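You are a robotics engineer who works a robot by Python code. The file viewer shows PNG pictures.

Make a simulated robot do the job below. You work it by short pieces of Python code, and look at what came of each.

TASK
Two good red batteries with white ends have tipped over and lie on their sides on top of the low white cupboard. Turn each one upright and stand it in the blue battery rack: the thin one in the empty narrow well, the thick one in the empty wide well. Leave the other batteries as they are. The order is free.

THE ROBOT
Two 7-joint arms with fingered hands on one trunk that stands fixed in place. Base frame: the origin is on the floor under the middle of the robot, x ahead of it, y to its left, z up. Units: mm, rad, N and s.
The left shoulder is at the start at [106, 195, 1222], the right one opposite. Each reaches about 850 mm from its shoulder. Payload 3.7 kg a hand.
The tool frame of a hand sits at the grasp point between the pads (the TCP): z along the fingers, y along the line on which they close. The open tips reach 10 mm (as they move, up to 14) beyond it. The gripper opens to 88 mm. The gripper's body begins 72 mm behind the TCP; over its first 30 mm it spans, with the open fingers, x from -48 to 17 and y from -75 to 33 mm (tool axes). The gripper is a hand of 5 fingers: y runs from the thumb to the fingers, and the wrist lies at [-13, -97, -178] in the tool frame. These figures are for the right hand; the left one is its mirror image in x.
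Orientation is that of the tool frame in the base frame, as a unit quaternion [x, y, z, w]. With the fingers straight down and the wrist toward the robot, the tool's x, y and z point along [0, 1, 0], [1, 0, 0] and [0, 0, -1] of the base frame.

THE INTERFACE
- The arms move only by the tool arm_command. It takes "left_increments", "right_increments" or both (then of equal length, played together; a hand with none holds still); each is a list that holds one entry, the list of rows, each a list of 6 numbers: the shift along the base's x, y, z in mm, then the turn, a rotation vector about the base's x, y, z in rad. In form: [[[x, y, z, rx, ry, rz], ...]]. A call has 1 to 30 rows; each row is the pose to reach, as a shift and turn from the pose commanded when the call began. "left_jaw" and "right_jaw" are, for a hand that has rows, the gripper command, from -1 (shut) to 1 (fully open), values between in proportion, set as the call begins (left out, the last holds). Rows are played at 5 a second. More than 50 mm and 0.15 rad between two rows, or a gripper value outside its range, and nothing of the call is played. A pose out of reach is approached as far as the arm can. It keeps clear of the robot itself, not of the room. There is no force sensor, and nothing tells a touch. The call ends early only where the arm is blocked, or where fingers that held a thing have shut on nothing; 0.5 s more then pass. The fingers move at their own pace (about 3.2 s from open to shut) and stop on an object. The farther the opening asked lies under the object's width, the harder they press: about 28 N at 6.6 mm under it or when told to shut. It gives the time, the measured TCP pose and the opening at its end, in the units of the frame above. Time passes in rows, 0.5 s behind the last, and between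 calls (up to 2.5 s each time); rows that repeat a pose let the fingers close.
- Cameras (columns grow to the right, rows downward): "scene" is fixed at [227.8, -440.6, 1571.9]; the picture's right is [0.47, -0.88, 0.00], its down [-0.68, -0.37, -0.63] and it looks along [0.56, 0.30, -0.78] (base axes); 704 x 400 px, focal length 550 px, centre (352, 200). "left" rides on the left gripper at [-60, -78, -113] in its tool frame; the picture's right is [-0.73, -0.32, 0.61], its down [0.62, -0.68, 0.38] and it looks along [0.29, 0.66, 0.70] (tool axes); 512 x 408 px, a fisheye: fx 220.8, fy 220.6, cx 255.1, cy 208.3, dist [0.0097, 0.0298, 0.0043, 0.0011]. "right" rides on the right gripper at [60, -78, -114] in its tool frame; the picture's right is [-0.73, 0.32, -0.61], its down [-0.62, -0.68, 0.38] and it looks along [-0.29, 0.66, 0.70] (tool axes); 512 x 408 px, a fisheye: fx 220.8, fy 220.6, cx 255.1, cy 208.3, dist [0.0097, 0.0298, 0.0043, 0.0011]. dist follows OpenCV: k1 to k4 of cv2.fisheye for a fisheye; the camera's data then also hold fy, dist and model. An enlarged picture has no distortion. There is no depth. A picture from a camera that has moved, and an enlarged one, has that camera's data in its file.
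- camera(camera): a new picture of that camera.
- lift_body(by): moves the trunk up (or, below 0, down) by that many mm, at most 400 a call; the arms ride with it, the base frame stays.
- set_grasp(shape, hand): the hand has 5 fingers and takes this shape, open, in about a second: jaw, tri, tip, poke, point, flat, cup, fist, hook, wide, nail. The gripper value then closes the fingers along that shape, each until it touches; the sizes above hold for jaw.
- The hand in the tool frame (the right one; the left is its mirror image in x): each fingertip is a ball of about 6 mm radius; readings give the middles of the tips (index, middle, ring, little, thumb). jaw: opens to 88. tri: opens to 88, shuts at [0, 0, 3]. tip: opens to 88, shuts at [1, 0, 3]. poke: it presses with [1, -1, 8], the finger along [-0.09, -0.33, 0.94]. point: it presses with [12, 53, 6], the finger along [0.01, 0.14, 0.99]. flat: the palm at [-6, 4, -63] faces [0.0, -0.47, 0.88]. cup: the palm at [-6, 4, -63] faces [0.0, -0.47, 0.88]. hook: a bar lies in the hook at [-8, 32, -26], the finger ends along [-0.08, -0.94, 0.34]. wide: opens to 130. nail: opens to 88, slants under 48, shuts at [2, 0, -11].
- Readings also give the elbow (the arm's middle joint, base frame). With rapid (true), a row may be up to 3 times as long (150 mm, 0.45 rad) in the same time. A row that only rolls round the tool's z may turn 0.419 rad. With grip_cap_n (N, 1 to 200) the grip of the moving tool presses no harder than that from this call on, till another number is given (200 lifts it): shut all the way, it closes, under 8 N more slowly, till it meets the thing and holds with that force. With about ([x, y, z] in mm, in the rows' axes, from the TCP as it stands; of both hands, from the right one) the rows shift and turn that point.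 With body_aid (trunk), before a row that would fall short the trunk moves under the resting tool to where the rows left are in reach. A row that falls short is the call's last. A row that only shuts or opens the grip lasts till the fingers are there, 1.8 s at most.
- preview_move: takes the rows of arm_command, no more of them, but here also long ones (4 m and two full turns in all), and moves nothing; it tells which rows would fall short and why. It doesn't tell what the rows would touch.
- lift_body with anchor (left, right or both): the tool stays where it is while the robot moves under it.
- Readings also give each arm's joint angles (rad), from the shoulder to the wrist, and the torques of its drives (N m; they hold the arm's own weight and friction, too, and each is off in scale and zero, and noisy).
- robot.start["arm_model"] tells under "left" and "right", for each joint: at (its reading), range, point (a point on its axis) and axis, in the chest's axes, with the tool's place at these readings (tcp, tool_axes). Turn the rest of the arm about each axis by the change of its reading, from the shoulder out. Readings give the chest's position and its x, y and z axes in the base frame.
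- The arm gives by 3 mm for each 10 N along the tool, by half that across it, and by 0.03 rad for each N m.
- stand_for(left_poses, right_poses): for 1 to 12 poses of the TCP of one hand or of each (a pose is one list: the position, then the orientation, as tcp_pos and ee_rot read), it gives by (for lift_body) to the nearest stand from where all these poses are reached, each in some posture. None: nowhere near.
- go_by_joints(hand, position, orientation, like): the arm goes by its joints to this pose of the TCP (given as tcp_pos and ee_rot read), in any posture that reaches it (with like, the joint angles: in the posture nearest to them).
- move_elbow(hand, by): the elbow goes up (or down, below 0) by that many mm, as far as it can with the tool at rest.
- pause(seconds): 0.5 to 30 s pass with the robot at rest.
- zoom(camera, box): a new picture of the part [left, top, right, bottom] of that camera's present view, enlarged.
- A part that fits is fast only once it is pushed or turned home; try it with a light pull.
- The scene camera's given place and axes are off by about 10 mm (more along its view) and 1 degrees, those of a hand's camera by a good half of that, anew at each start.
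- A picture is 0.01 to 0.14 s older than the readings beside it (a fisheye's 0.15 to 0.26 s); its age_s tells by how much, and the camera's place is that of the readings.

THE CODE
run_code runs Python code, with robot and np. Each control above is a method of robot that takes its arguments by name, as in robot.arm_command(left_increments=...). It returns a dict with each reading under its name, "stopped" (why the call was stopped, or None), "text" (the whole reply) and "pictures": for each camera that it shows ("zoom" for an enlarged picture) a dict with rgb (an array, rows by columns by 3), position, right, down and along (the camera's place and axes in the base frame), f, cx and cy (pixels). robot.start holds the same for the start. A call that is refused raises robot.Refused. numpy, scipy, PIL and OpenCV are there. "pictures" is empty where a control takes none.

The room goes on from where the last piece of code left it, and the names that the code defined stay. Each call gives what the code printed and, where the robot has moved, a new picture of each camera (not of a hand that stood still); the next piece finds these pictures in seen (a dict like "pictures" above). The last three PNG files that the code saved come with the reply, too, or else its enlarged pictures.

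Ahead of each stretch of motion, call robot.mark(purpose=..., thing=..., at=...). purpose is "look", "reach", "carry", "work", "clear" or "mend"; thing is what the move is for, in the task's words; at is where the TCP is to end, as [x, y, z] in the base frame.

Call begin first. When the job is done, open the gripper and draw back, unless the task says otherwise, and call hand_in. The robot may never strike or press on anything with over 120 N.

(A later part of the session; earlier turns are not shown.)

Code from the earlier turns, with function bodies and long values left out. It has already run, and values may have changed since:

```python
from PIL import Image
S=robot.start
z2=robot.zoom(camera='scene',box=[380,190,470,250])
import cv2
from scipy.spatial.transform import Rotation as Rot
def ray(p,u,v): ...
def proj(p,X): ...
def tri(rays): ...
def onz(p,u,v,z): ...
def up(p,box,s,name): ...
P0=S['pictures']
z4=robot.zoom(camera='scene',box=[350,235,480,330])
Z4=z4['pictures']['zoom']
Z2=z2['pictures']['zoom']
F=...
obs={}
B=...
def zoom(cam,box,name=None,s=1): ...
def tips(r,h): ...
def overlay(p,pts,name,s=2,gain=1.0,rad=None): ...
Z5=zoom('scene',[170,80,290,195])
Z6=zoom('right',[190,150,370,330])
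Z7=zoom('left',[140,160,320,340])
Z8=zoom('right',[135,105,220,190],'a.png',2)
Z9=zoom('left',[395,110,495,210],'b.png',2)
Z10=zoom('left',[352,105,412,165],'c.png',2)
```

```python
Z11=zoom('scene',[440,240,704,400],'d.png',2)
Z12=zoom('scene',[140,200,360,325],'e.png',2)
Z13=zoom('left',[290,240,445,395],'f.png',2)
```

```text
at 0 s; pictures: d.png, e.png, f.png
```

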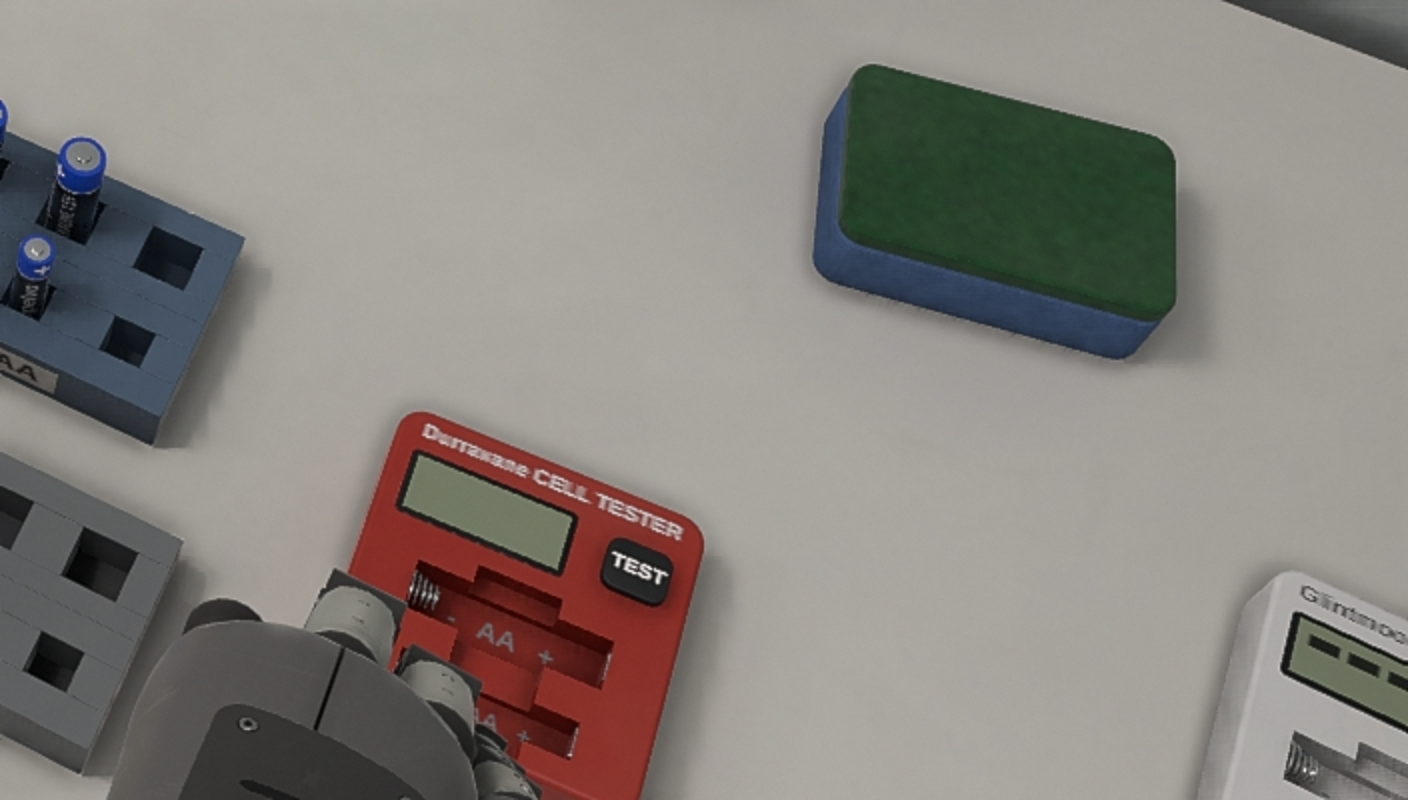

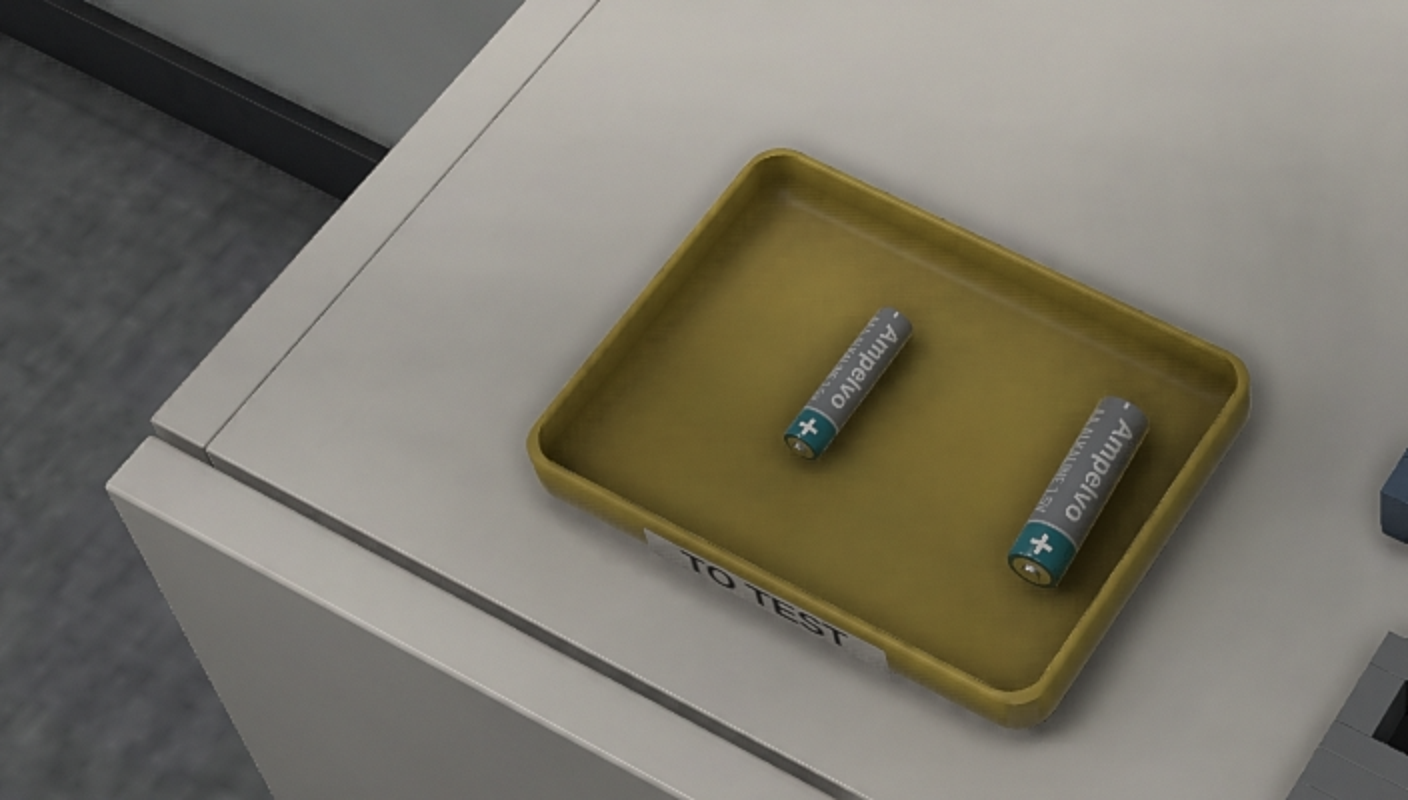

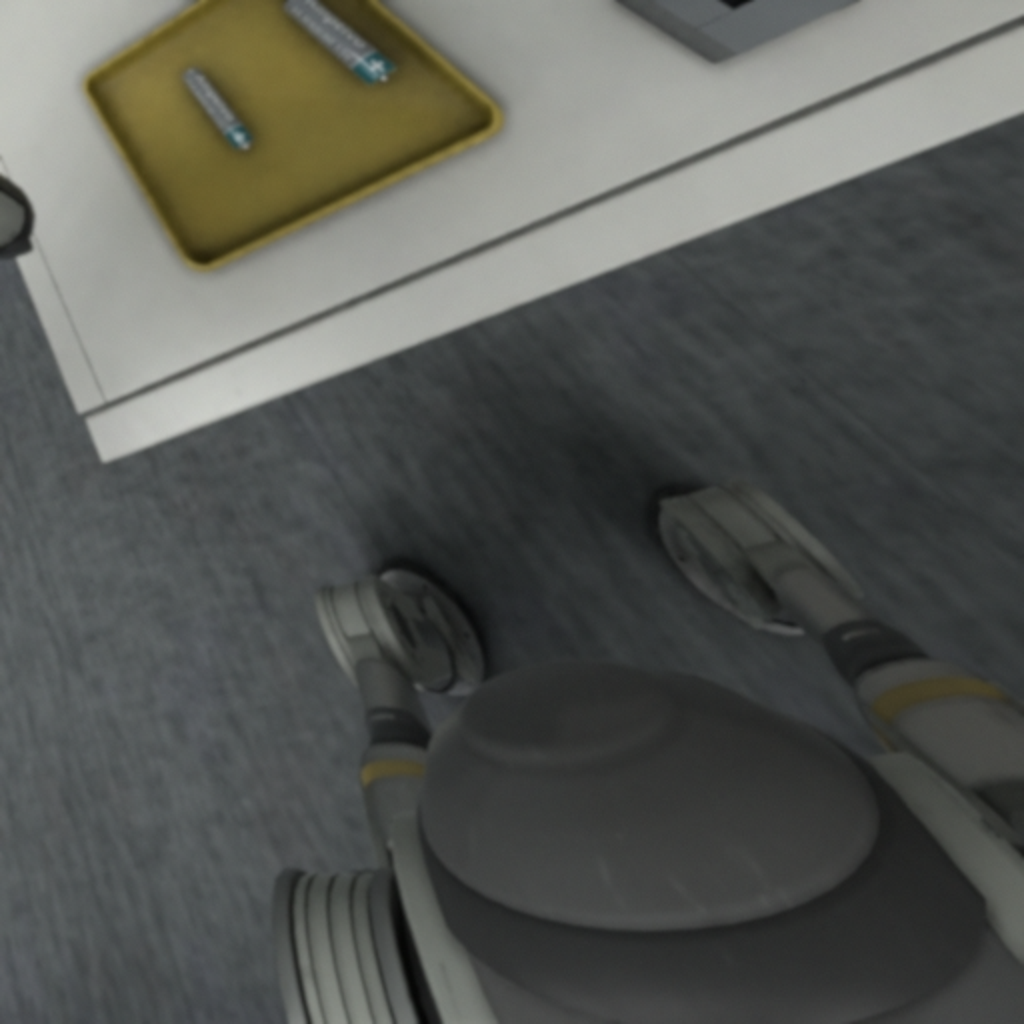

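```python
from scipy.optimize import least_squares
def camR(p):
    M=np.stack([p['right'],p['down'],p['along']],1);U,_,V=np.linalg.svd(M);return U@V
def corr(p,c):
    R=camR(p);q=dict(p);q['position']=p['position']+R@c[:3];R=R@Rot.from_rotvec(c[3:]).as_matrix()
    q['right'],q['down'],q['along']=R.T;return q
OBS=[] # (cam,p,name or xyz,u,v,sigma_px)
def add(cam,p,d,s=2,sig=1.0):
    for k,(u,v) in d.items(): OBS.append((cam,p,k,u/s,v/s,sig))
add('scene',Z4,{k:v[0] for k,v in F.items()})
add('scene',Z4,{'w1':(1025,422),'w2':(1110,460),'w3':(1077,530),'w4':(990,491),'n1':(961,573),'n2':(1029,605),'n3':(1003,661),'n4':(935,629),'cBL':(375,84),'gBL':(218,535),'bFR':(1024,792),'bFL':(206,404)})
add('right',Z8,{'A1':(426,183),'A2':(561,303),'A3':(690,418),'A4':(813,527),'a1':(315,267),'a2':(457,390),'a3':(593,508),'a4':(725,619),'wide':(862,719),'narrow':(792,798),'w1':(850,677),'w2':(906,724),'w3':(874,762),'w4':(817,713),'n1':(783,763),'n2':(828,802),'n3':(801,833),'n4':(755,794),'cBR':(957,732),'cFR':(814,901),'cFL':(135,335),'cBL':(358,204),'g1':(124,602),'g2':(279,724),'gBL':(107,488),'bFR':(782,940),'bFL':(117,398),'AAp':(882,329)})
add('left',Z9,{'A1':(114,605),'A2':(234,520),'A3':(360,428),'A4':(495,329),'a1':(223,682),'a2':(354,593),'a3':(495,498),'a4':(650,395),'wide':(598,334),'narrow':(760,377),'w1':(593,300),'w2':(668,321),'w3':(601,368),'n1':(757,349),'n2':(826,368),'n3':(762,406),'n4':(694,386),'cBR':(588,261),'cFR':(960,344),'cBL':(12,680),'g1':(595,856),'g2':(764,762),'gBL':(420,856)})
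add('left',Z10,{'A1':(862,831),'AAp':(570,286),'AAAm':(497,884)},sig=1.5)
add('scene',Z2,{'AAp':(513,217),'AAAm':(121,318)},s=1,sig=1.5)
add('scene',Z12,{'door':(107,487),'seam':(204,449),'tp':(1031,571)})
add('left',Z13,{'door':(104,462),'seam':(105,402),'tp':(384,79)},sig=1.5)
add('scene',Z11,{'d1':(416,451),'d2':(579,514),'d3':(561,576),'d4':(397,509),'gBR':(182,540),'cBR':(245,238),'test':(640,567)})
add('right',Z6,{'d1':(231,237),'d2':(305,294),'d3':(293,322),'d4':(215,265),'gBR':(79,249),'cBR':(150,85),'test':(331,331)})
FIX={}
for h in('left','right'):
    for i,t in enumerate(tips(S,h)):FIX[h+str(i)]=t
add('scene',Z5,{'left0':(934,365),'left1':(875,344),'left2':(815,306),'left4':(598,693)},sig=3)
add('right',Z6,{'right0':(402,275),'right1':(455,322),'right2':(519,361),'right4':(187,862)},sig=3)
add('left',Z7,{'left0':(603,192),'left1':(543,246),'left2':(472,287),'left4':(843,865)},sig=3)
GROUPS=[['wide','narrow','w1','w2','w3','w4','n1','n2','n3','n4','cBR','cFR','cFL','cBL','g1','g2','gBL','gBR'],['A1','A2','A3','A4'],['a1','a2','a3','a4'],['bFR','bFL','seam'],['d1','d2','d3','d4']]
CAMS=['scene','left','right'];C={c:np.zeros(6) for c in CAMS};PT={}
def BA(verbose=True):
    names=sorted({o[2] for o in OBS if o[2] not in FIX})
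    for n in names:
        if n not in PT: PT[n]=tri([ray(corr(o[1],C[o[0]]),o[3],o[4]) for o in OBS if o[2]==n])[0]
    # small per-pose errors of the hand cameras
    key=lambda o:(o[0],)+tuple(np.round(o[1]['position']/2))
    keys=sorted({key(o) for o in OBS if o[0]!='scene'})
    x0=np.concatenate([C[c] for c in CAMS]+[PT[n] for n in names]+[np.zeros(6*len(keys))])
    byp={}
    for o in OBS: byp.setdefault(id(o[1]),[]).append(o)
    def unpack(x):
        return {c:x[6*i:6*i+6] for i,c in enumerate(CAMS)},{n:x[18+3*i:21+3*i] for i,n in enumerate(names)},{k:x[18+3*len(names)+6*i:][:6] for i,k in enumerate(keys)}
    def res(x,show=False):
        c,P,E=unpack(x);P={**P,**FIX};r=[]
        for os_ in byp.values():
            o=os_[0];q=corr(o[1],c[o[0]]+E.get(key(o),0))
            e=(proj(q,np.array([P[o[2]] for o in os_]))-np.array([o[3:5] for o in os_]))/np.array([[o[5]] for o in os_])
            r.append(e.ravel())
            if show:
                print(o[0],'rms',round(float(np.sqrt((e**2).mean())),2),[(a[2],b.round(1).tolist()) for a,b in zip(os_,e) if np.abs(b).max()>2])
        for k in CAMS: r.append(c[k]/(np.array([8,8,14,.015,.015,.015]) if k=='scene' else np.array([4,4,6,.009,.009,.009])))
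        for k in keys: r.append(E[k]/np.array([.3,.3,.3,.001,.001,.001]))
        for g in GROUPS:
            z=np.array([P[n][2] for n in g if n in P]);r.append((z-z.mean())/.15)
        return np.concatenate(r)
    s=least_squares(res,x0,x_scale='jac');c,P,E=unpack(s.x);C.update(c);PT.update(P)
    sd=np.sqrt(np.diag(np.linalg.inv(s.jac.T@s.jac)));cs,Ps,_=unpack(sd)
    res(s.x,True)
    for k in CAMS:print(k,C[k],cs[k])
    for n in (names if verbose is True else verbose):print(n,PT[n].round(1),Ps[n].round(1))
BA()
```

```text
scene rms 4.98 [('w1', [8.0, 10.8]), ('w2', [-2.1, 13.8]), ('w3', [-8.6, -13.0]), ('n1', [7.3, 9.6]), ('n2', [-1.9, 12.6]), ('n3', [-7.1, -11.7]), ('n4', [2.2, -14.2])]
right rms 3.43 [('w1', [5.7, 8.3]), ('w2', [-2.0, 8.7]), ('w3', [-4.8, -10.3]), ('n1', [4.5, 7.4]), ('n2', [-2.0, 7.8]), ('n3', [-3.8, -9.2]), ('n4', [3.0, -9.5])]
left rms 7.75 [('w1', [-13.4, 18.4]), ('w2', [-16.1, -10.1]), ('w3', [15.8, -17.4]), ('n1', [-10.8, 15.3]), ('n2', [-12.9, -8.5]), ('n3', [12.9, -13.4]), ('n4', [15.5, 10.6]), ('cBR', [3.1, 0.5]), ('cBL', [0.6, -2.3])]
left rms 0.63 []
scene rms 0.36 []
scene rms 0.19 []
left rms 0.52 []
scene rms 0.42 []
right rms 0.59 []
scene rms 0.99 []
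left rms 1.02 [('left4', [0.9, -2.5])]
scene [ 2.528  5.865 23.601 -0.005 -0.026  0.008] [3.419 2.898 1.935 0.004 0.005 0.003]
left [-2.646 -1.22  10.642 -0.014  0.021  0.006] [0.737 0.77  1.168 0.003 0.004 0.003]
right [ 3.682 -1.351 -7.554 -0.001 -0.009  0.005] [0.815 0.99  1.222 0.004 0.003 0.002]
A1 [ 662.  -236.4  856.4] [1.8 0.6 2.1]
A2 [ 661.4 -268.2  856.4] [1.9 0.6 2.1]
A3 [ 661.2 -299.8  856.4] [1.9 0.7 2.1]
A4 [ 661.2 -331.2  856.4] [2.  0.8 2.1]
AAAm [ 711.1 -228.9  808. ] [2.4 0.7 2.6]
AAp [ 783.8 -301.9  808.8] [2.9 0.9 2.6]
a1 [ 630.3 -236.3  850.8] [1.7 0.6 2.1]
a2 [ 630.  -268.1  850.8] [1.7 0.6 2.1]
a3 [ 629.7 -299.6  850.8] [1.8 0.7 2.1]
a4 [ 629.6 -331.2  850.8] [1.8 0.8 2.1]
bFL [ 610.8 -219.3  807.1] [1.9 0.8 2.7]
bFR [ 609.5 -380.2  807.1] [2.1 1.  2.7]
cBL [ 677.8 -219.   824. ] [2.  0.7 2.3]
cBR [ 676.7 -379.9  823.8] [2.3 1.  2.3]
cFL [ 611.9 -218.8  824. ] [1.7 0.7 2.3]
cFR [ 610.8 -379.9  824. ] [1.9 1.  2.3]
d1 [ 632.3 -447.7  827.4] [2.4 1.4 2.8]
d2 [ 635.2 -492.9  827.4] [2.5 1.6 2.8]
d3 [ 615.8 -493.9  827.4] [2.4 1.6 2.8]
d4 [ 613.3 -448.7  827.4] [2.3 1.4 2.8]
door [474.7  64.2 807.4] [1.2 2.3 3.4]
g1 [ 562.3 -255.9  824.1] [1.5 0.6 2.3]
g2 [ 562.2 -287.7  824.1] [1.5 0.7 2.3]
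gBL [ 580.  -238.3  824. ] [1.5 0.6 2.3]
gBR [ 578.2 -399.3  824. ] [1.8 1.1 2.3]
n1 [ 631.3 -360.1  825.2] [2.  0.9 2.3]
n2 [ 628.8 -370.4  824.7] [2.  1.  2.3]
n3 [ 625.6 -365.2  822.7] [2.  0.9 2.3]
n4 [ 627.9 -355.   823.2] [2.  0.9 2.3]
narrow [ 628.3 -362.7  824. ] [2.  0.9 2.3]
seam [494.5  50.3 807.1] [1.2 1.8 2.7]
test [ 629.4 -512.5  825. ] [3.  1.8 3.9]
tp [ 557.3 -153.6  817. ] [1.5 1.  3. ]
w1 [ 663.8 -359.   825.2] [2.2 0.9 2.3]
w2 [ 661.2 -372.3  824.7] [2.2 1.  2.3]
w3 [ 655.6 -366.2  822.6] [2.1 1.  2.3]
w4 [ 651.5 -354.7  824. ] [2.1 0.9 2.3]
wide [ 659.5 -362.6  824. ] [2.2 0.9 2.3]
at 0 s; pictures: none, as the robot has not moved
```

```python
mp={'w1':'w2','w2':'w3','w3':'w4','n1':'n2','n2':'n3','n3':'n4','n4':'n1'}
OBS[:]=[(o[0],o[1],mp.get(o[2],o[2]),*o[3:]) if o[1] is Z9 else o for o in OBS]
BA()
```

```text
scene rms 0.4 []
right rms 0.35 []
left rms 0.54 []
left rms 0.57 []
scene rms 0.21 []
scene rms 0.18 []
left rms 0.39 []
scene rms 0.29 []
right rms 0.51 []
scene rms 0.46 []
left rms 0.46 []
scene [-3.005  7.883 17.086 -0.    -0.017 -0.004] [3.411 2.899 1.99  0.004 0.005 0.003]
left [ 0.295  0.537 12.579 -0.004  0.002  0.003] [0.727 0.758 1.149 0.003 0.004 0.003]
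right [ 1.802 -0.172 -6.425  0.002  0.001 -0.001] [0.805 0.98  1.223 0.004 0.003 0.002]
A1 [ 669.4 -236.2  849.9] [1.8 0.6 2.1]
A2 [ 669.  -268.4  849.9] [1.9 0.6 2.1]
A3 [ 669.1 -300.5  849.9] [2.  0.7 2.1]
A4 [ 669.3 -332.5  849.9] [2.  0.8 2.1]
AAAm [ 720.9 -228.5  800.4] [2.4 0.8 2.7]
AAp [ 795.3 -302.7  802.1] [3.  1.  2.6]
a1 [ 637.3 -236.1  843.6] [1.7 0.6 2.1]
a2 [ 637.3 -268.4  843.6] [1.8 0.6 2.1]
a3 [ 637.2 -300.4  843.6] [1.8 0.7 2.1]
a4 [ 637.3 -332.5  843.6] [1.9 0.8 2.1]
bFL [ 619.2 -218.5  796.5] [2.  0.9 2.8]
bFR [ 619.3 -383.   796.5] [2.2 1.1 2.8]
cBL [ 687.  -218.2  815.1] [2.1 0.7 2.4]
cBR [ 687.  -382.6  815. ] [2.4 1.1 2.4]
cFL [ 619.4 -218.2  815.1] [1.7 0.7 2.4]
cFR [ 619.4 -382.4  815. ] [2.  1.  2.4]
d1 [ 641.6 -451.8  820. ] [2.5 1.4 2.8]
d2 [ 645. -498.  820.] [2.6 1.7 2.8]
d3 [ 625.1 -499.1  820. ] [2.5 1.7 2.8]
d4 [ 622.1 -452.8  820. ] [2.4 1.4 2.8]
door [478.8  70.3 793. ] [1.3 2.4 3.6]
g1 [ 568.9 -256.2  815.1] [1.5 0.7 2.3]
g2 [ 569.  -288.5  815.1] [1.6 0.7 2.3]
gBL [ 586.9 -238.2  815. ] [1.6 0.6 2.3]
gBR [ 586.4 -402.6  815.1] [1.9 1.2 2.4]
n1 [ 643.6 -358.6  815.1] [2.1 0.9 2.4]
n2 [ 643.3 -371.3  815.1] [2.1 1.  2.4]
n3 [ 631.1 -371.3  815. ] [2.  1.  2.4]
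n4 [ 631.2 -358.7  815.1] [2.  0.9 2.4]
narrow [ 637.2 -364.9  815.1] [2.  1.  2.4]
seam [498.2  54.1 796.5] [1.3 1.8 2.8]
test [ 639.  -518.1  817.9] [3.1 1.8 3.9]
tp [ 563.6 -152.1  806.6] [1.6 1.  3.1]
w1 [ 677.5 -356.7  815.1] [2.3 1.  2.4]
w2 [ 677.5 -373.   815.1] [2.3 1.  2.4]
w3 [ 661.6 -373.   815. ] [2.2 1.  2.4]
w4 [ 661.1 -356.8  815.1] [2.2 0.9 2.4]
wide [ 669.2 -365.   815.1] [2.2 1.  2.4]
at 0 s; pictures: none, as the robot has not moved
```

```python
sc=lambda p:corr(p,C['scene'])
ZT=796.7
s0=sc(P0['scene']);l0=corr(P0['left'],C['left']);r0=corr(P0['right'],C['right'])
print('jar lid',tri([ray(s0,395,137),ray(l0,309.5,106),ray(r0,199,60)]))
print('jar lid edge',onz(s0,373,137,905),onz(s0,418,137,905))
print('clock feet',onz(s0,489,211,ZT),onz(s0,541,232,ZT))
print('clock btn',tri([ray(s0,527,188),ray(l0,380,53),ray(r0,256,121)]))
print('back edge',onz(s0,600,213,ZT),onz(s0,450,160,ZT))
print('AA',onz(sc(Z2),456,67,ZT+7.1),onz(sc(Z2),511,215,ZT+7.1),onz(corr(Z10,C['left']),105,174,ZT+7.1),onz(corr(Z10,C['left']),283,144,ZT+7.1))
print('AAA',onz(sc(Z2),121,318,ZT+5.2),onz(sc(Z2),291,300,ZT+5.2),onz(corr(Z10,C['left']),497/2,442,ZT+5.2),onz(corr(Z10,C['left']),583/2,621/2,ZT+5.2))
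robot.mark(purpose='reach',thing='thick red battery',at=[803,-296,804])
r=robot.set_grasp(shape='tip',hand='right');print(r['text'])
```

```text
jar lid (array([ 822.402, -180.066,  919.057]), [3.7, 2.4, 2.5])
jar lid edge [ 823.215 -140.196  905.   ] [ 858.861 -206.456  905.   ]
clock feet [ 855.705 -352.971  796.7  ] [ 854.698 -445.329  796.7  ]
clock btn (array([ 880.583, -396.399,  860.619]), [2.5, 2.9, 2.1])
back edge [ 942.639 -522.741  796.7  ] [ 936.3  -246.67  796.7 ]
AA [ 832.695 -270.974  803.8  ] [ 794.542 -302.403  803.8  ] [ 832.483 -270.521  803.8  ] [ 793.921 -301.236  803.8  ]
AAA [ 719.808 -228.916  801.9  ] [ 745.065 -263.92   801.9  ] [ 720.165 -228.065  801.9  ] [ 746.009 -262.992  801.9  ]
t: 0.9
left_tcp_pos: [595.2, -55.3, 1031.7]
left_ee_rot: [0.707, 0.708, 0.0, -0.001]
left_finger_gap: 87.5
left_shape: jaw
left_fingertips: [[-5.3, 49.8, 1.9], [8.9, 50.1, 3.3], [23.5, 50.3, -0.2], [35.9, 47.8, -16.1], [-0.3, -49.8, 1.2]]
left_joint angles: [1.461, 0.243, -1.258, 1.74, 0.672, -1.7, 1.285]
left_joint torques: [18.67, -2.14, 7.65, 2.08, -0.47, 0.27, 0.17]
left_elbow: [423.9, 249.6, 1137.8]
right_tcp_pos: [398.8, -436.8, 1057.8]
right_ee_rot: [0.707, 0.707, 0.0, 0.0]
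right_finger_gap: 87.8
right_shape: tip
right_fingertips: [[1.1, 49.2, 2.9], [-6.8, -2.6, -35.7], [-21.1, -6.5, -42.0], [-31.2, -8.1, -47.5], [0.3, -50.2, 1.1]]
right_joint angles: [0.199, 2.538, -0.801, 2.283, 1.417, 0.11, 0.768]
right_joint torques: [5.36, 14.73, 2.86, -2.77, 0.0, 0.23, 0.01]
right_elbow: [123.6, -401.1, 1486.5]
trunk travel left (down, up): [-241.0, 174.0]
chest position: [87.1, 0.4, 1226.3]
chest axes: [[0.9822, 0.0, -0.1877], [0.0, 1.0, 0.0], [0.1877, 0.0, 0.9822]]
at 1 s; pictures: scene
```

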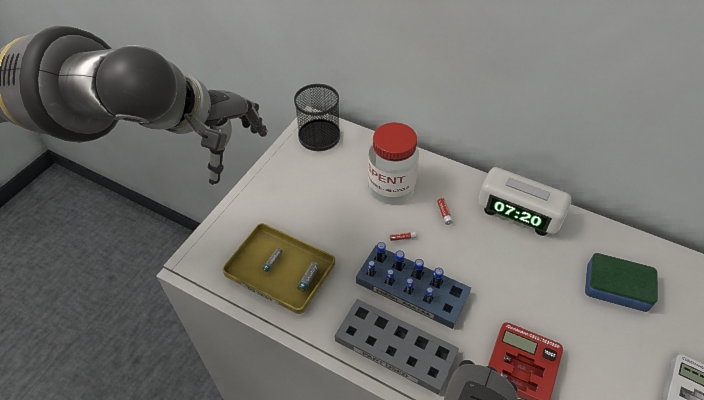

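```python
Z14=zoom('right',[190,150,370,330])
overlay(corr(Z14,C['right']),tips(r,'right'),'a.png',gain=1.6,rad=6)
UP=np.array([0,0,1.])
def unit(v): v=np.array(v,float);return v/np.linalg.norm(v)
def Rpick(m,al):
    a=np.radians(al);z=np.sin(a)*m-np.cos(a)*UP;x=np.cos(a)*m+np.sin(a)*UP
    return np.stack([x,np.cross(z,x),z],1)
def Rplace(hdeg,al):
    a=np.radians(al);h=np.array([np.cos(np.radians(hdeg)),np.sin(np.radians(hdeg)),0])
    z=-np.sin(a)*UP-np.cos(a)*h;x=-np.cos(a)*UP+np.sin(a)*h
    return np.stack([x,np.cross(z,x),z],1)
AAp=np.array([794.3,-301.9,803.8]);AAm=np.array([832.6,-270.7,803.8]);mA=unit(AAm-AAp)
Bp=np.array([745.5,-263.5,801.9]);Bm=np.array([720,-228.5,801.9]);mB=unit(Bm-Bp)
pose=lambda p,R:list(map(float,p))+list(map(float,Rot.from_matrix(R).as_quat()))
AM=S['arm_model']['right']
def fk(q,rd):
    R=np.eye(3);t=np.zeros(3);pts=[]
    for i in range(7):
        p=np.array(AM['point'][i]);pts.append(R@p+t)
        Ri=Rot.from_rotvec(unit(AM['axis'][i])*(q[i]-AM['at'][i])).as_matrix()
        t=R@(p-Ri@p)+t;R=R@Ri
    Cx=np.array(rd['chest axes']).T;cp=np.array(rd['chest position'])
    return cp+Cx@(R@np.array(AM['tcp'])+t),Cx@R@np.array(AM['tool_axes']).T,np.array(pts)@Cx.T+cp
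print(fk(r['right_joint angles'],r))
for nm,p,R in [('AA',AAp+12*mA,Rpick(mA,40)),('AAA',Bp+11*mB,Rpick(mB,40))]+[('pl%d'%h,np.array([669,-365,838]),Rplace(h,40)) for h in (90,120,150,180,210,240)]:
    print(nm,'wrist',p+R@[-13,-97,-178],'cam',p+R@[60,-78,-114],robot.stand_for(right_poses=[pose(p,R)])['text'])
```

```text
(array([ 399.926, -436.723, 1059.179]), array([[-0.001,  1.   ,  0.   ],
       [ 1.   ,  0.001, -0.001],
       [-0.001,  0.   , -1.   ]]), array([[ 106.744, -124.6  , 1222.546],
       [ 106.744, -194.6  , 1222.546],
       [ 105.939, -251.233, 1304.7  ],
       [ 124.923, -401.174, 1484.56 ],
       [ 191.052, -433.222, 1412.665],
       [ 302.97 , -449.263, 1236.96 ],
       [ 336.049, -449.303, 1193.099]]))
AA wrist [ 645.911 -297.669  931.8  ] cam [ 733.163 -251.099  929.696] by: -100.0
AAA wrist [ 733.863 -412.253  929.9  ] cam [ 692.065 -322.617  927.796] by: None
pl90 wrist [ 572.    -237.     962.375] cam [ 591.    -239.104  865.315] by: -100.0
pl120 wrist [ 520.996 -302.649  962.375] cam [ 538.502 -294.971  865.315] by: 0.0
pl150 wrist [ 509.649 -385.005  962.375] cam [ 520.971 -369.602  865.315] by: 0.0
pl180 wrist [ 541.    -462.     962.375] cam [ 543.104 -443.     865.315] by: -100.0
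pl210 wrist [ 606.649 -513.004  962.375] cam [ 598.971 -495.498  865.315] by: -100.0
pl240 wrist [ 689.005 -524.351  962.375] cam [ 673.602 -513.029  865.315] by: None
at 1 s; pictures: scene, a.png
```

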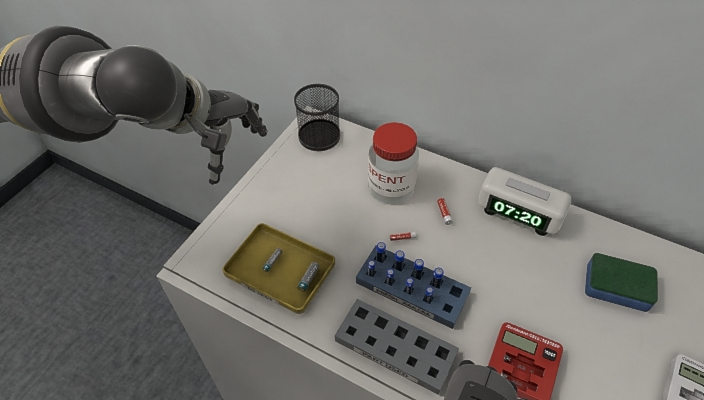

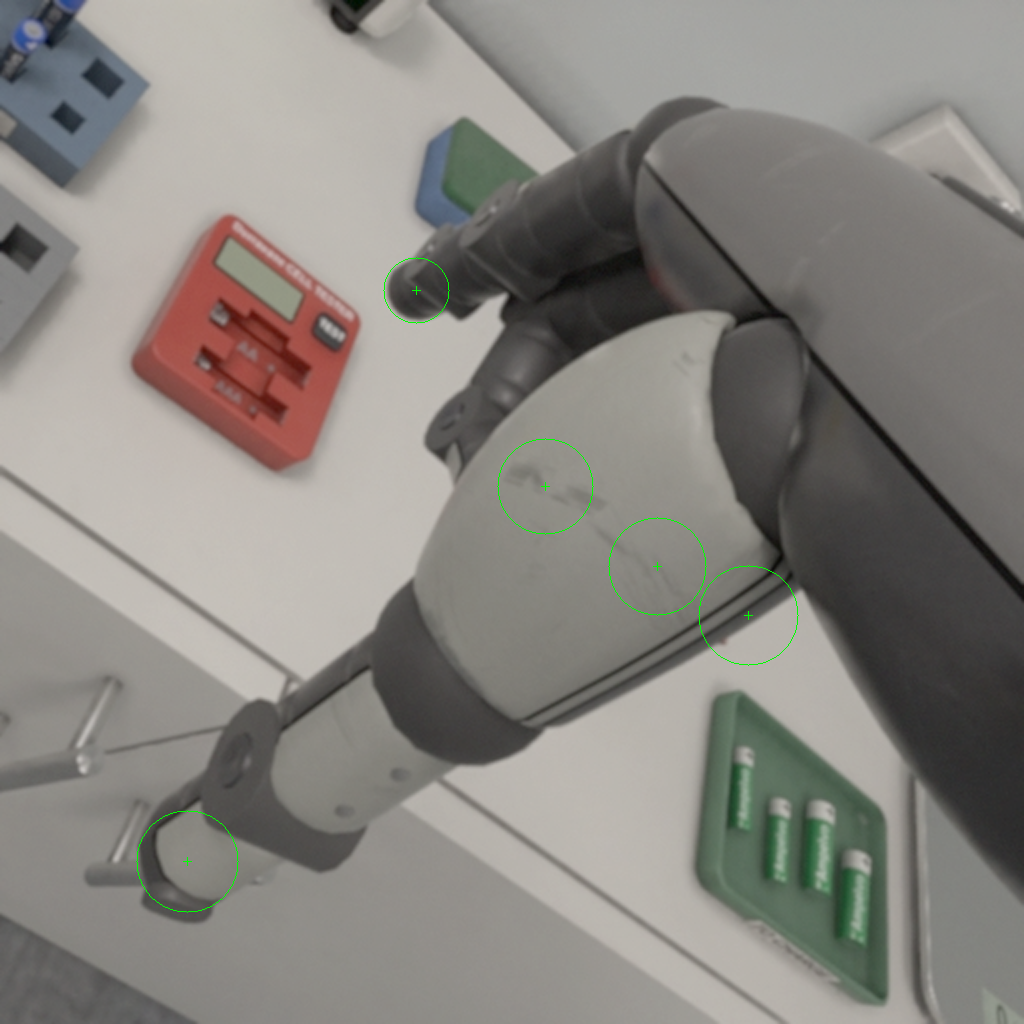

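```python
Rz=lambda d:Rot.from_euler('z',d,degrees=True).as_matrix()
for al in (30,35,40):
    for ps in (0,-5,-10,-15,-20):
        R=Rz(ps)@Rpick(mB,al);p=Bp+10*mB-3*R[:,2]
        print('AAA',al,ps,(p+R@[-13,-97,-178]).round(),robot.stand_for(right_poses=[pose(p,R)])['text'])
for al in (35,40):
  for h in (200,210,220,230):
    R=Rplace(h,al);p=np.array([669,-365,841])
    print('pl',al,h,(p+R@[-13,-97,-178]).round(),robot.stand_for(right_poses=[pose(p,R)])['text'])
```

```text
AAA 30 0 [ 721. -395.  952.] by: -100.0
AAA 30 -5 [ 709. -393.  952.] by: -100.0
AAA 30 -10 [ 697. -389.  952.] by: -100.0
AAA 30 -15 [ 686. -385.  952.] by: -100.0
AAA 30 -20 [ 675. -380.  952.] by: -100.0
AAA 35 0 [ 729. -405.  943.] by: -100.0
AAA 35 -5 [ 716. -404.  943.] by: -100.0
AAA 35 -10 [ 703. -401.  943.] by: -100.0
AAA 35 -15 [ 690. -397.  943.] by: -100.0
AAA 35 -20 [ 678. -392.  943.] by: -100.0
AAA 40 0 [ 736. -415.  932.] by: None
AAA 40 -5 [ 722. -414.  932.] by: -100.0
AAA 40 -10 [ 708. -412.  932.] by: -100.0
AAA 40 -15 [ 695. -408.  932.] by: -100.0
AAA 40 -20 [ 681. -404.  932.] by: -100.0
pl 35 200 [ 572. -503.  954.] by: -100.0
pl 35 210 [ 598. -518.  954.] by: -100.0
pl 35 220 [ 625. -528.  954.] by: -100.0
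pl 35 230 [ 654. -533.  954.] by: -100.0
pl 40 200 [ 582. -500.  965.] by: -100.0
pl 40 210 [ 607. -513.  965.] by: -100.0
pl 40 220 [ 633. -522.  965.] by: -100.0
pl 40 230 [ 661. -525.  965.] by: -100.0
at 1 s; pictures: scene
```

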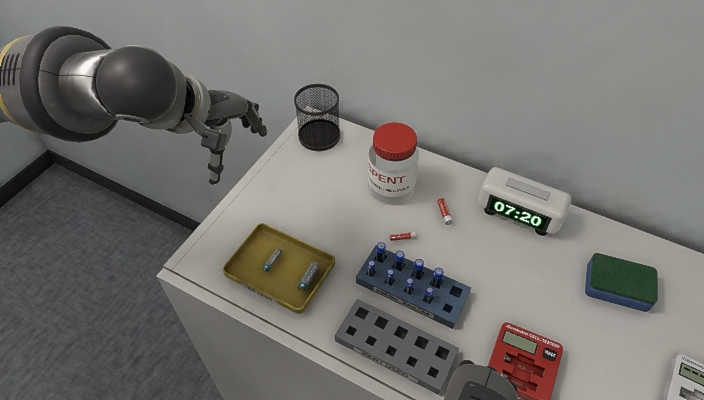

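```python
cur_p=np.array(r['right_tcp_pos']);cur_R=Rot.from_quat(r['right_ee_rot']).as_matrix()
def row(p,R,p0=None,R0=None):
    p0=cur_p if p0 is None else p0;R0=cur_R if R0 is None else R0
    return [float(v) for v in np.concatenate([p-p0,Rot.from_matrix(R@R0.T).as_rotvec()])]
for al in (35,40):
    R=Rpick(mB,al);p=Bp+10*mB-3*R[:,2]
    print(robot.preview_move(right_increments=[[row(p,R)]])['text'])
R=Rpick(mA,35)
for x in (800,850,900,920,950,1000):
    print(x,robot.stand_for(right_poses=[pose([x,-295,804],R)])['text'])
```

```text
right hand would fall short: row 1 (row 1: joint 1, 2 at its end (1 is at the shoulder); short by 133.0 mm and 0.244 rad; the last pose is in reach with the trunk moved by -150.0 mm; with body_aid the robot looks for a place from which the rows are in reach)
right fingertips at the last pose, as now bent (base frame): [[779.0, -227.0, 804.0], [753.0, -280.0, 830.0], [759.0, -294.0, 827.0], [765.0, -304.0, 826.0], [700.0, -286.0, 804.0]]
right hand would fall short: row 1 (row 1: joint 1, 2 at its end (1 is at the shoulder); short by 140.0 mm and 0.279 rad; the last pose is in reach with the trunk moved by -150.0 mm; with body_aid the robot looks for a place from which the rows are in reach)
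right fingertips at the last pose, as now bent (base frame): [[779.0, -227.0, 804.0], [755.0, -281.0, 827.0], [760.0, -296.0, 823.0], [766.0, -306.0, 821.0], [700.0, -286.0, 804.0]]
800 by: -100.0
850 by: -100.0
900 by: -100.0
920 by: None
950 by: None
1000 by: None
at 1 s; pictures: scene
```

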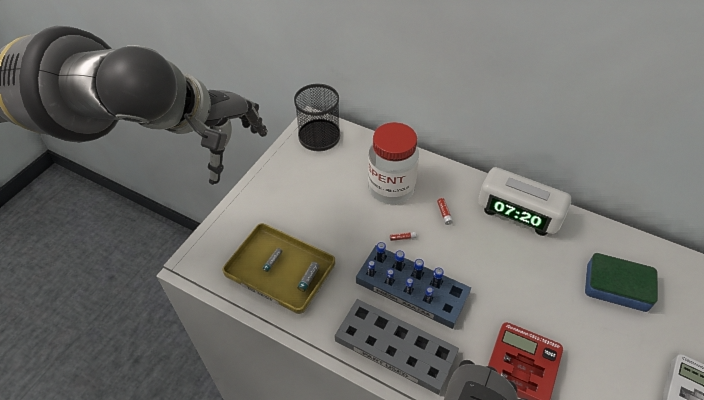

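```python
from scipy.spatial.transform import Slerp
from scipy.interpolate import PchipInterpolator
def path(way,step=35,ang=0.11,nmin=3):
    P=np.array([cur_p]+[w[0] for w in way]);Rs=Rot.from_matrix([cur_R]+[w[1] for w in way])
    L=[max(np.linalg.norm(P[i+1]-P[i])/step,(Rs[i+1]*Rs[i].inv()).magnitude()/ang,way[i][2] if len(way[i])>2 else 1e-3) for i in range(len(way))]
    s=np.concatenate([[0],np.cumsum(L)]);n=max(nmin,int(np.ceil(s[-1]+2)))
    v=np.minimum(1,np.minimum(np.arange(n)+.5,n-np.arange(n)-.5)/2);t=np.minimum(np.cumsum(v)/v.sum()*s[-1],s[-1])
    pp=PchipInterpolator(s,P)(t);rr=Slerp(s,Rs)(t).as_matrix()
    return [row(a,b) for a,b in zip(pp,rr)]
def meas(rd=None):
    rd=rd or r;return np.array(rd['right_tcp_pos']),Rot.from_quat(rd['right_ee_rot']).as_matrix()
def report():
    p,R=meas();print('t',r['t'],'stopped',r['stopped'],'tcp',p,'err',p-cur_p,Rot.from_matrix(R@cur_R.T).as_rotvec(),'gap',r['right_finger_gap'])
    print(' tips',r['right_fingertips'][0],r['right_fingertips'][4],'q',r['right_joint angles'],'tau',r['right_joint torques'],'elbow',r['right_elbow'],'chest',r['chest position'])
def play(rows,gap=None,**k):
    global r,cur_p,cur_R
    if gap is not None:k['right_jaw']=float(np.clip(2*gap/88-1,-1,1))
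    r=robot.arm_command(right_increments=[rows],**k)
    cur_p=cur_p+np.array(rows[-1][:3]);cur_R=Rot.from_rotvec(rows[-1][3:]).as_matrix()@cur_R
    report()
    if r['stopped'] or 'short' in r['text']:print(r['text'])
def prev(rows):
    t=robot.preview_move(right_increments=[rows])['text'];print(len(rows),t);return 'would fall short' not in t
AL=37
RA=Rpick(mA,AL);GA=AAp+9*mA
rows=path([(GA-35*mA+UP*240,RA)])
if prev(rows):
    robot.mark(purpose='reach',thing='thick red battery',at=GA.tolist())
    play(rows,gap=27)
```

```text
14 every row is in reach
right fingertips at the last pose, as now bent (base frame): [[807.0, -355.0, 1043.0], [752.0, -333.0, 1068.0], [737.0, -340.0, 1065.0], [728.0, -346.0, 1063.0], [743.0, -279.0, 1044.0]]
t 4.3 stopped None tcp [ 772.2 -318.5 1045.2] err [-1.942 -0.179  1.4  ] [-0.     0.004  0.001] gap 25.4
 tips [0.2, 19.2, 4.0] [0.3, -20.3, 3.4] q [-0.969, 2.412, 0.71, 1.381, 1.031, -0.559, 2.241] tau [18.07, 4.38, 5.72, -2.46, -0.32, 0.01, 0.04] elbow [354.5, -401.6, 1308.2] chest [85.4, 1.3, 1226.7]
at 4 s; pictures: scene, right
```

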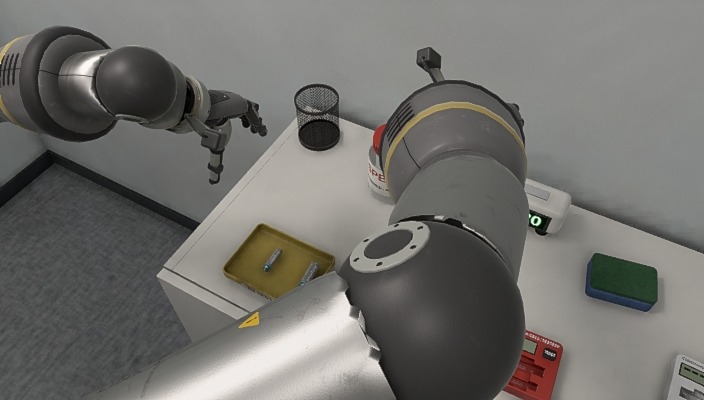

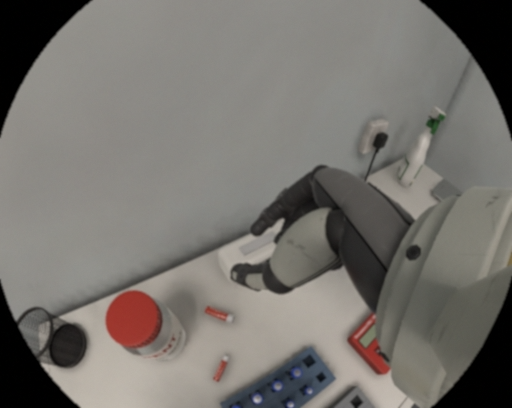

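```python
r1=r
Z15=zoom('right',[195,295,345,408],'a.png',2)
Z16=zoom('right',[215,200,315,300]);overlay(corr(Z16,C['right']),tips(r,'right'),'b.png',gain=1.6,rad=6)
L1=robot.camera(camera='left')['pictures']['left'];overlay(corr(L1,C['left']),tips(r,'right'),'c.png',gain=1.3)
for k in ['AAp','AAAm','wide','narrow','A4','A3','cBR']:print(k,2*proj(corr(Z15,C['right']),PT[k]))
```

```text
AAp [[275.44  184.771]]
AAAm [[148.679 637.214]]
wide [[706.192 488.066]]
narrow [[795.19  631.041]]
A4 [[640.77 573.71]]
A3 [[529.192 680.503]]
cBR [[708.627 374.375]]
at 4 s; pictures: a.png, b.png, c.png
```

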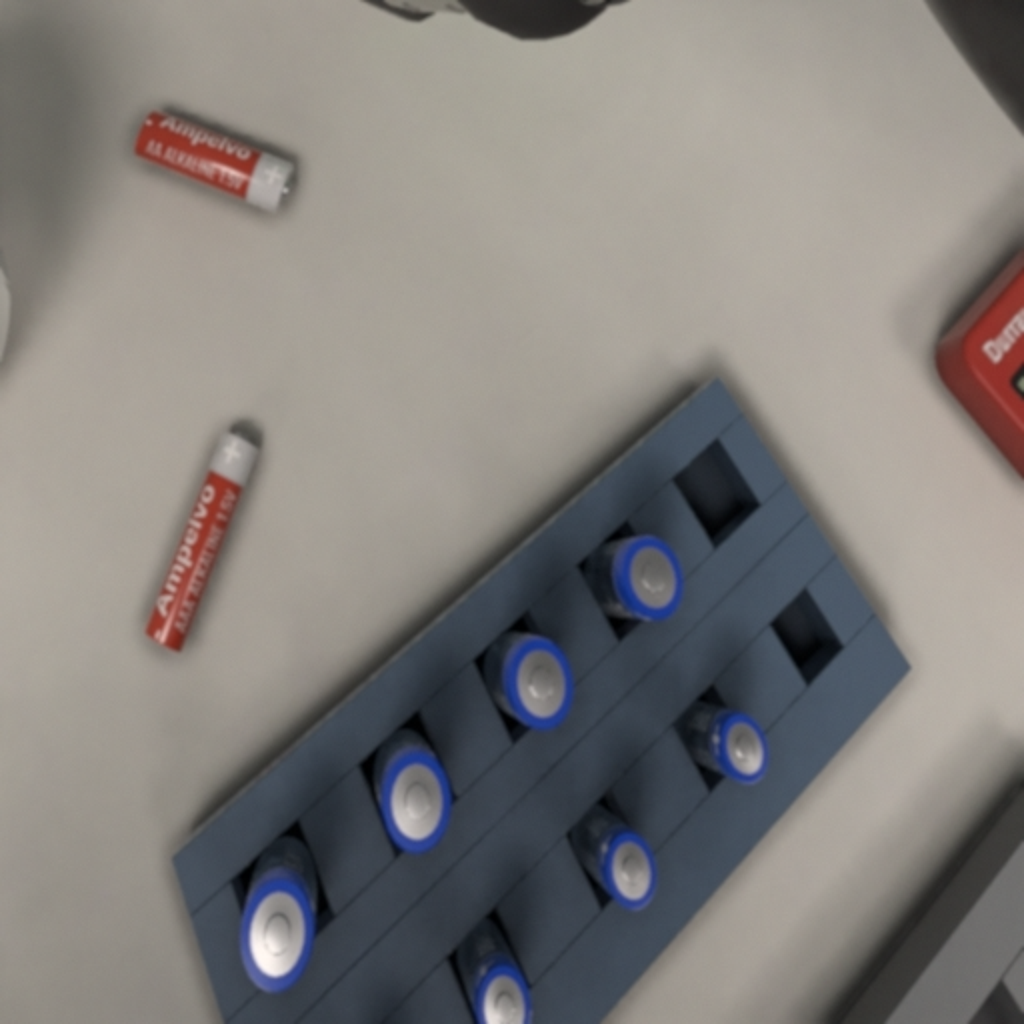

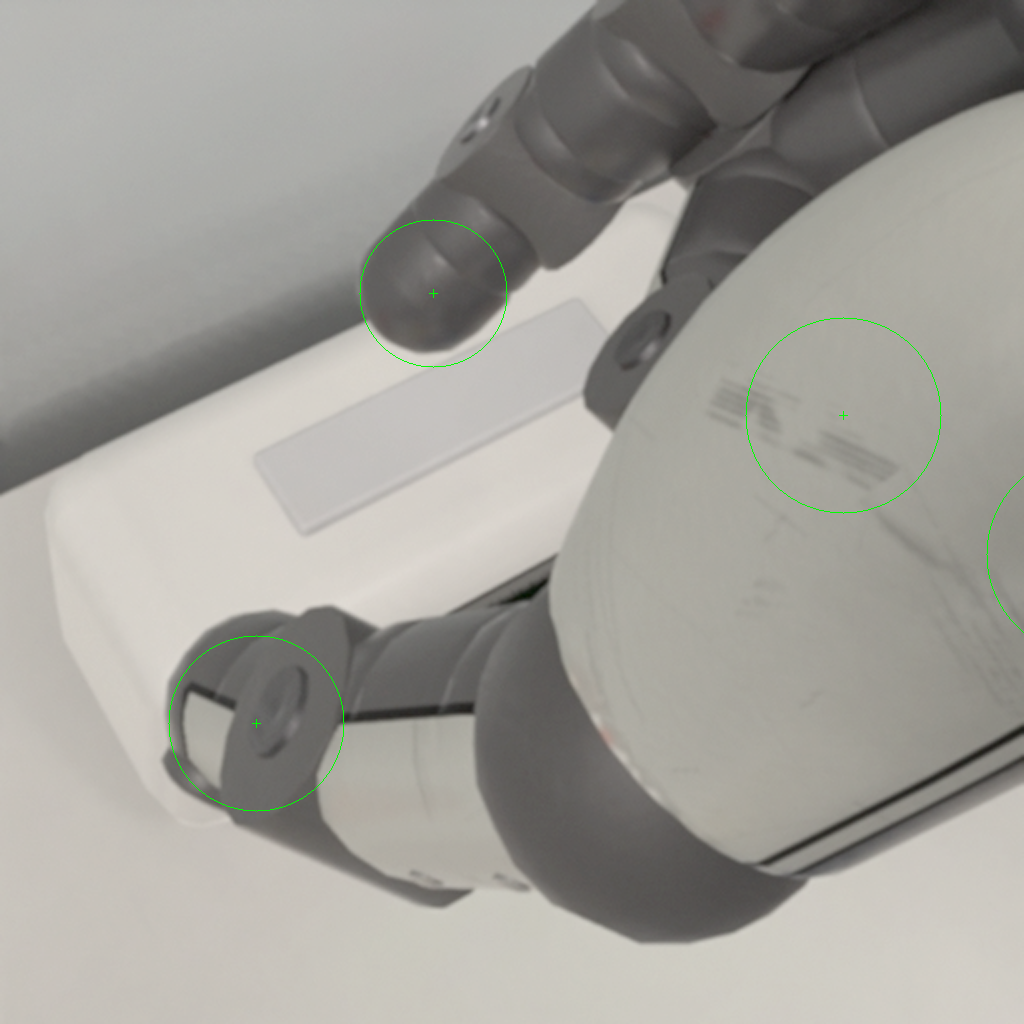

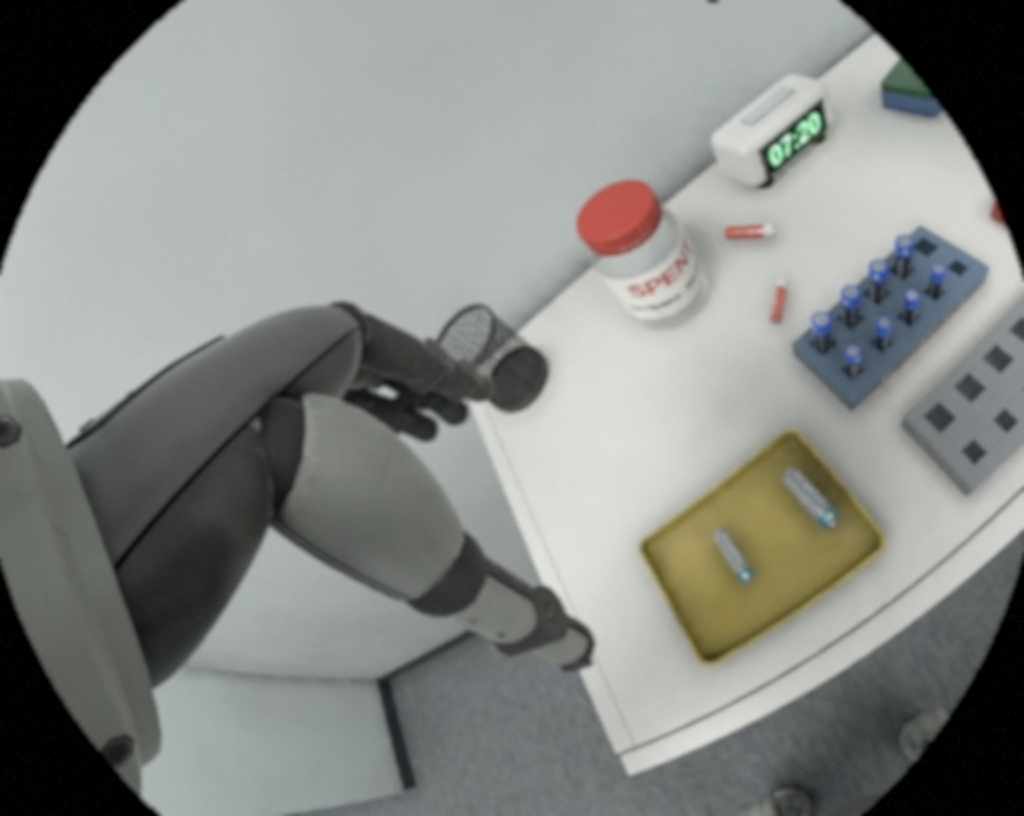

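```python
add('right',Z15,{'A1':(278,932),'A2':(418,802),'A3':(542,683),'A4':(653,577),'a4':(745,747),'a3':(632,870),'w1':(674,481),'w2':(719,438),'w3':(760,503),'w4':(715,549),'n1':(771,625),'n2':(807,587),'n3':(843,647),'n4':(808,686),'cBR':(718,378),'cFR':(912,667),'cBL':(172,859),'AAAm':(163,640),'AAp':(287,187)},sig=1.2)
BA(['AAp','AAAm','wide','narrow','A4','A1','a4','bFR'])
robot.mark(purpose='reach',thing='thick red battery',at=GA.tolist())
r=robot.lift_body(by=-150,anchor='left');print(r['text'])
```

```text
scene rms 0.42 []
right rms 0.35 []
left rms 0.54 []
left rms 0.59 []
scene rms 0.18 []
scene rms 0.18 []
left rms 0.39 []
scene rms 0.3 []
right rms 0.57 []
scene rms 0.49 []
left rms 0.59 []
right rms 0.33 []
scene [-3.766  7.27  18.088 -0.002 -0.017 -0.   ] [2.641 2.638 1.053 0.003 0.003 0.001]
left [-0.133  0.401 11.826 -0.003  0.006  0.006] [0.621 0.695 0.938 0.003 0.003 0.002]
right [ 1.61  -1.027 -7.866 -0.001  0.     0.002] [0.618 0.647 0.852 0.002 0.002 0.002]
AAp [ 792.  -303.3  804.1] [1.1 0.5 1.5]
AAAm [ 718.1 -229.1  802.7] [1.  0.5 1.4]
wide [ 666.3 -364.8  817.4] [0.9 0.5 1.3]
narrow [ 634.4 -364.7  817.3] [0.8 0.5 1.3]
A4 [ 666.7 -332.5  851.8] [0.8 0.5 1.2]
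A1 [ 667.2 -236.6  851.8] [0.8 0.5 1.2]
a4 [ 634.9 -332.5  845.6] [0.8 0.5 1.2]
bFR [ 616.6 -382.6  798.8] [1.2 0.5 1.9]
t: 7.3
left_tcp_pos: [595.0, -54.4, 1031.7]
left_ee_rot: [0.707, 0.707, 0.001, 0.0]
left_finger_gap: 87.5
left_shape: jaw
left_fingertips: [[-5.3, 49.8, 1.9], [8.9, 50.1, 3.3], [23.5, 50.3, -0.2], [35.9, 47.8, -16.1], [-0.3, -49.8, 1.2]]
left_joint angles: [2.325, 0.222, -1.173, 2.042, 1.162, -2.018, 1.616]
left_joint torques: [15.83, -0.59, 6.88, -0.99, -0.54, 0.17, 0.14]
left_elbow: [560.0, 242.0, 1103.6]
right_tcp_pos: [774.8, -319.0, 894.4]
right_ee_rot: [0.893, 0.318, 0.301, -0.106]
right_finger_gap: 25.4
right_shape: tip
right_fingertips: [[0.2, 19.2, 4.0], [-7.2, -2.8, -38.8], [-21.2, -5.6, -46.3], [-30.4, -7.6, -52.2], [0.3, -20.3, 3.4]]
right_joint angles: [-0.363, 2.026, 0.784, 1.941, 0.737, -0.859, 2.346]
right_joint torques: [12.45, 8.54, 7.24, -1.11, -0.4, 0.09, 0.02]
right_elbow: [382.9, -482.2, 1130.8]
trunk travel left (down, up): [-91.0, 324.0]
chest position: [214.9, -0.5, 1076.5]
chest axes: [[0.7878, 0.0, -0.6159], [0.0, 1.0, 0.0], [0.6159, 0.0, 0.7878]]
at 7 s; pictures: scene, right
```

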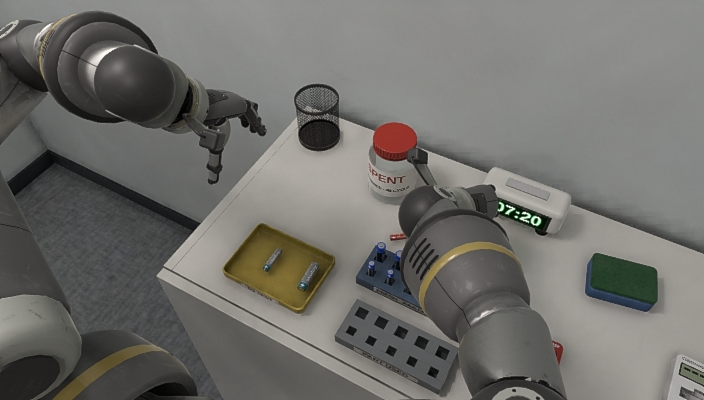

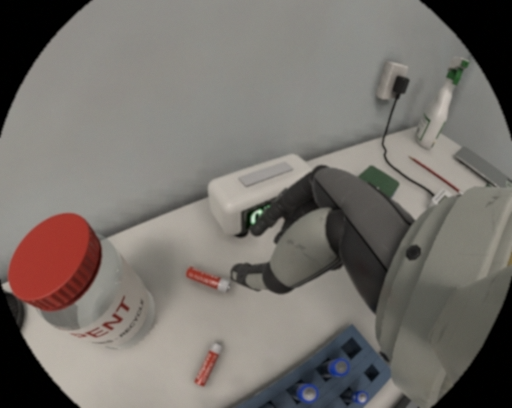

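```python
cur_p=cur_p-150*UP;r2=r
Z17=zoom('right',[180,260,390,408],'a.png',2)
Z18=zoom('left',[350,10,512,170]);overlay(corr(Z18,C['left']),tips(r,'right'),'b.png',gain=1.6,rad=6)
Z19=zoom('scene',[370,135,590,345]);overlay(corr(Z19,C['scene']),list(tips(r,'right'))+list(fk(r['right_joint angles'],r)[2][4:]),'c.png',gain=1.4,rad=6)
```

```text
at 7 s; pictures: a.png, b.png, c.png
```

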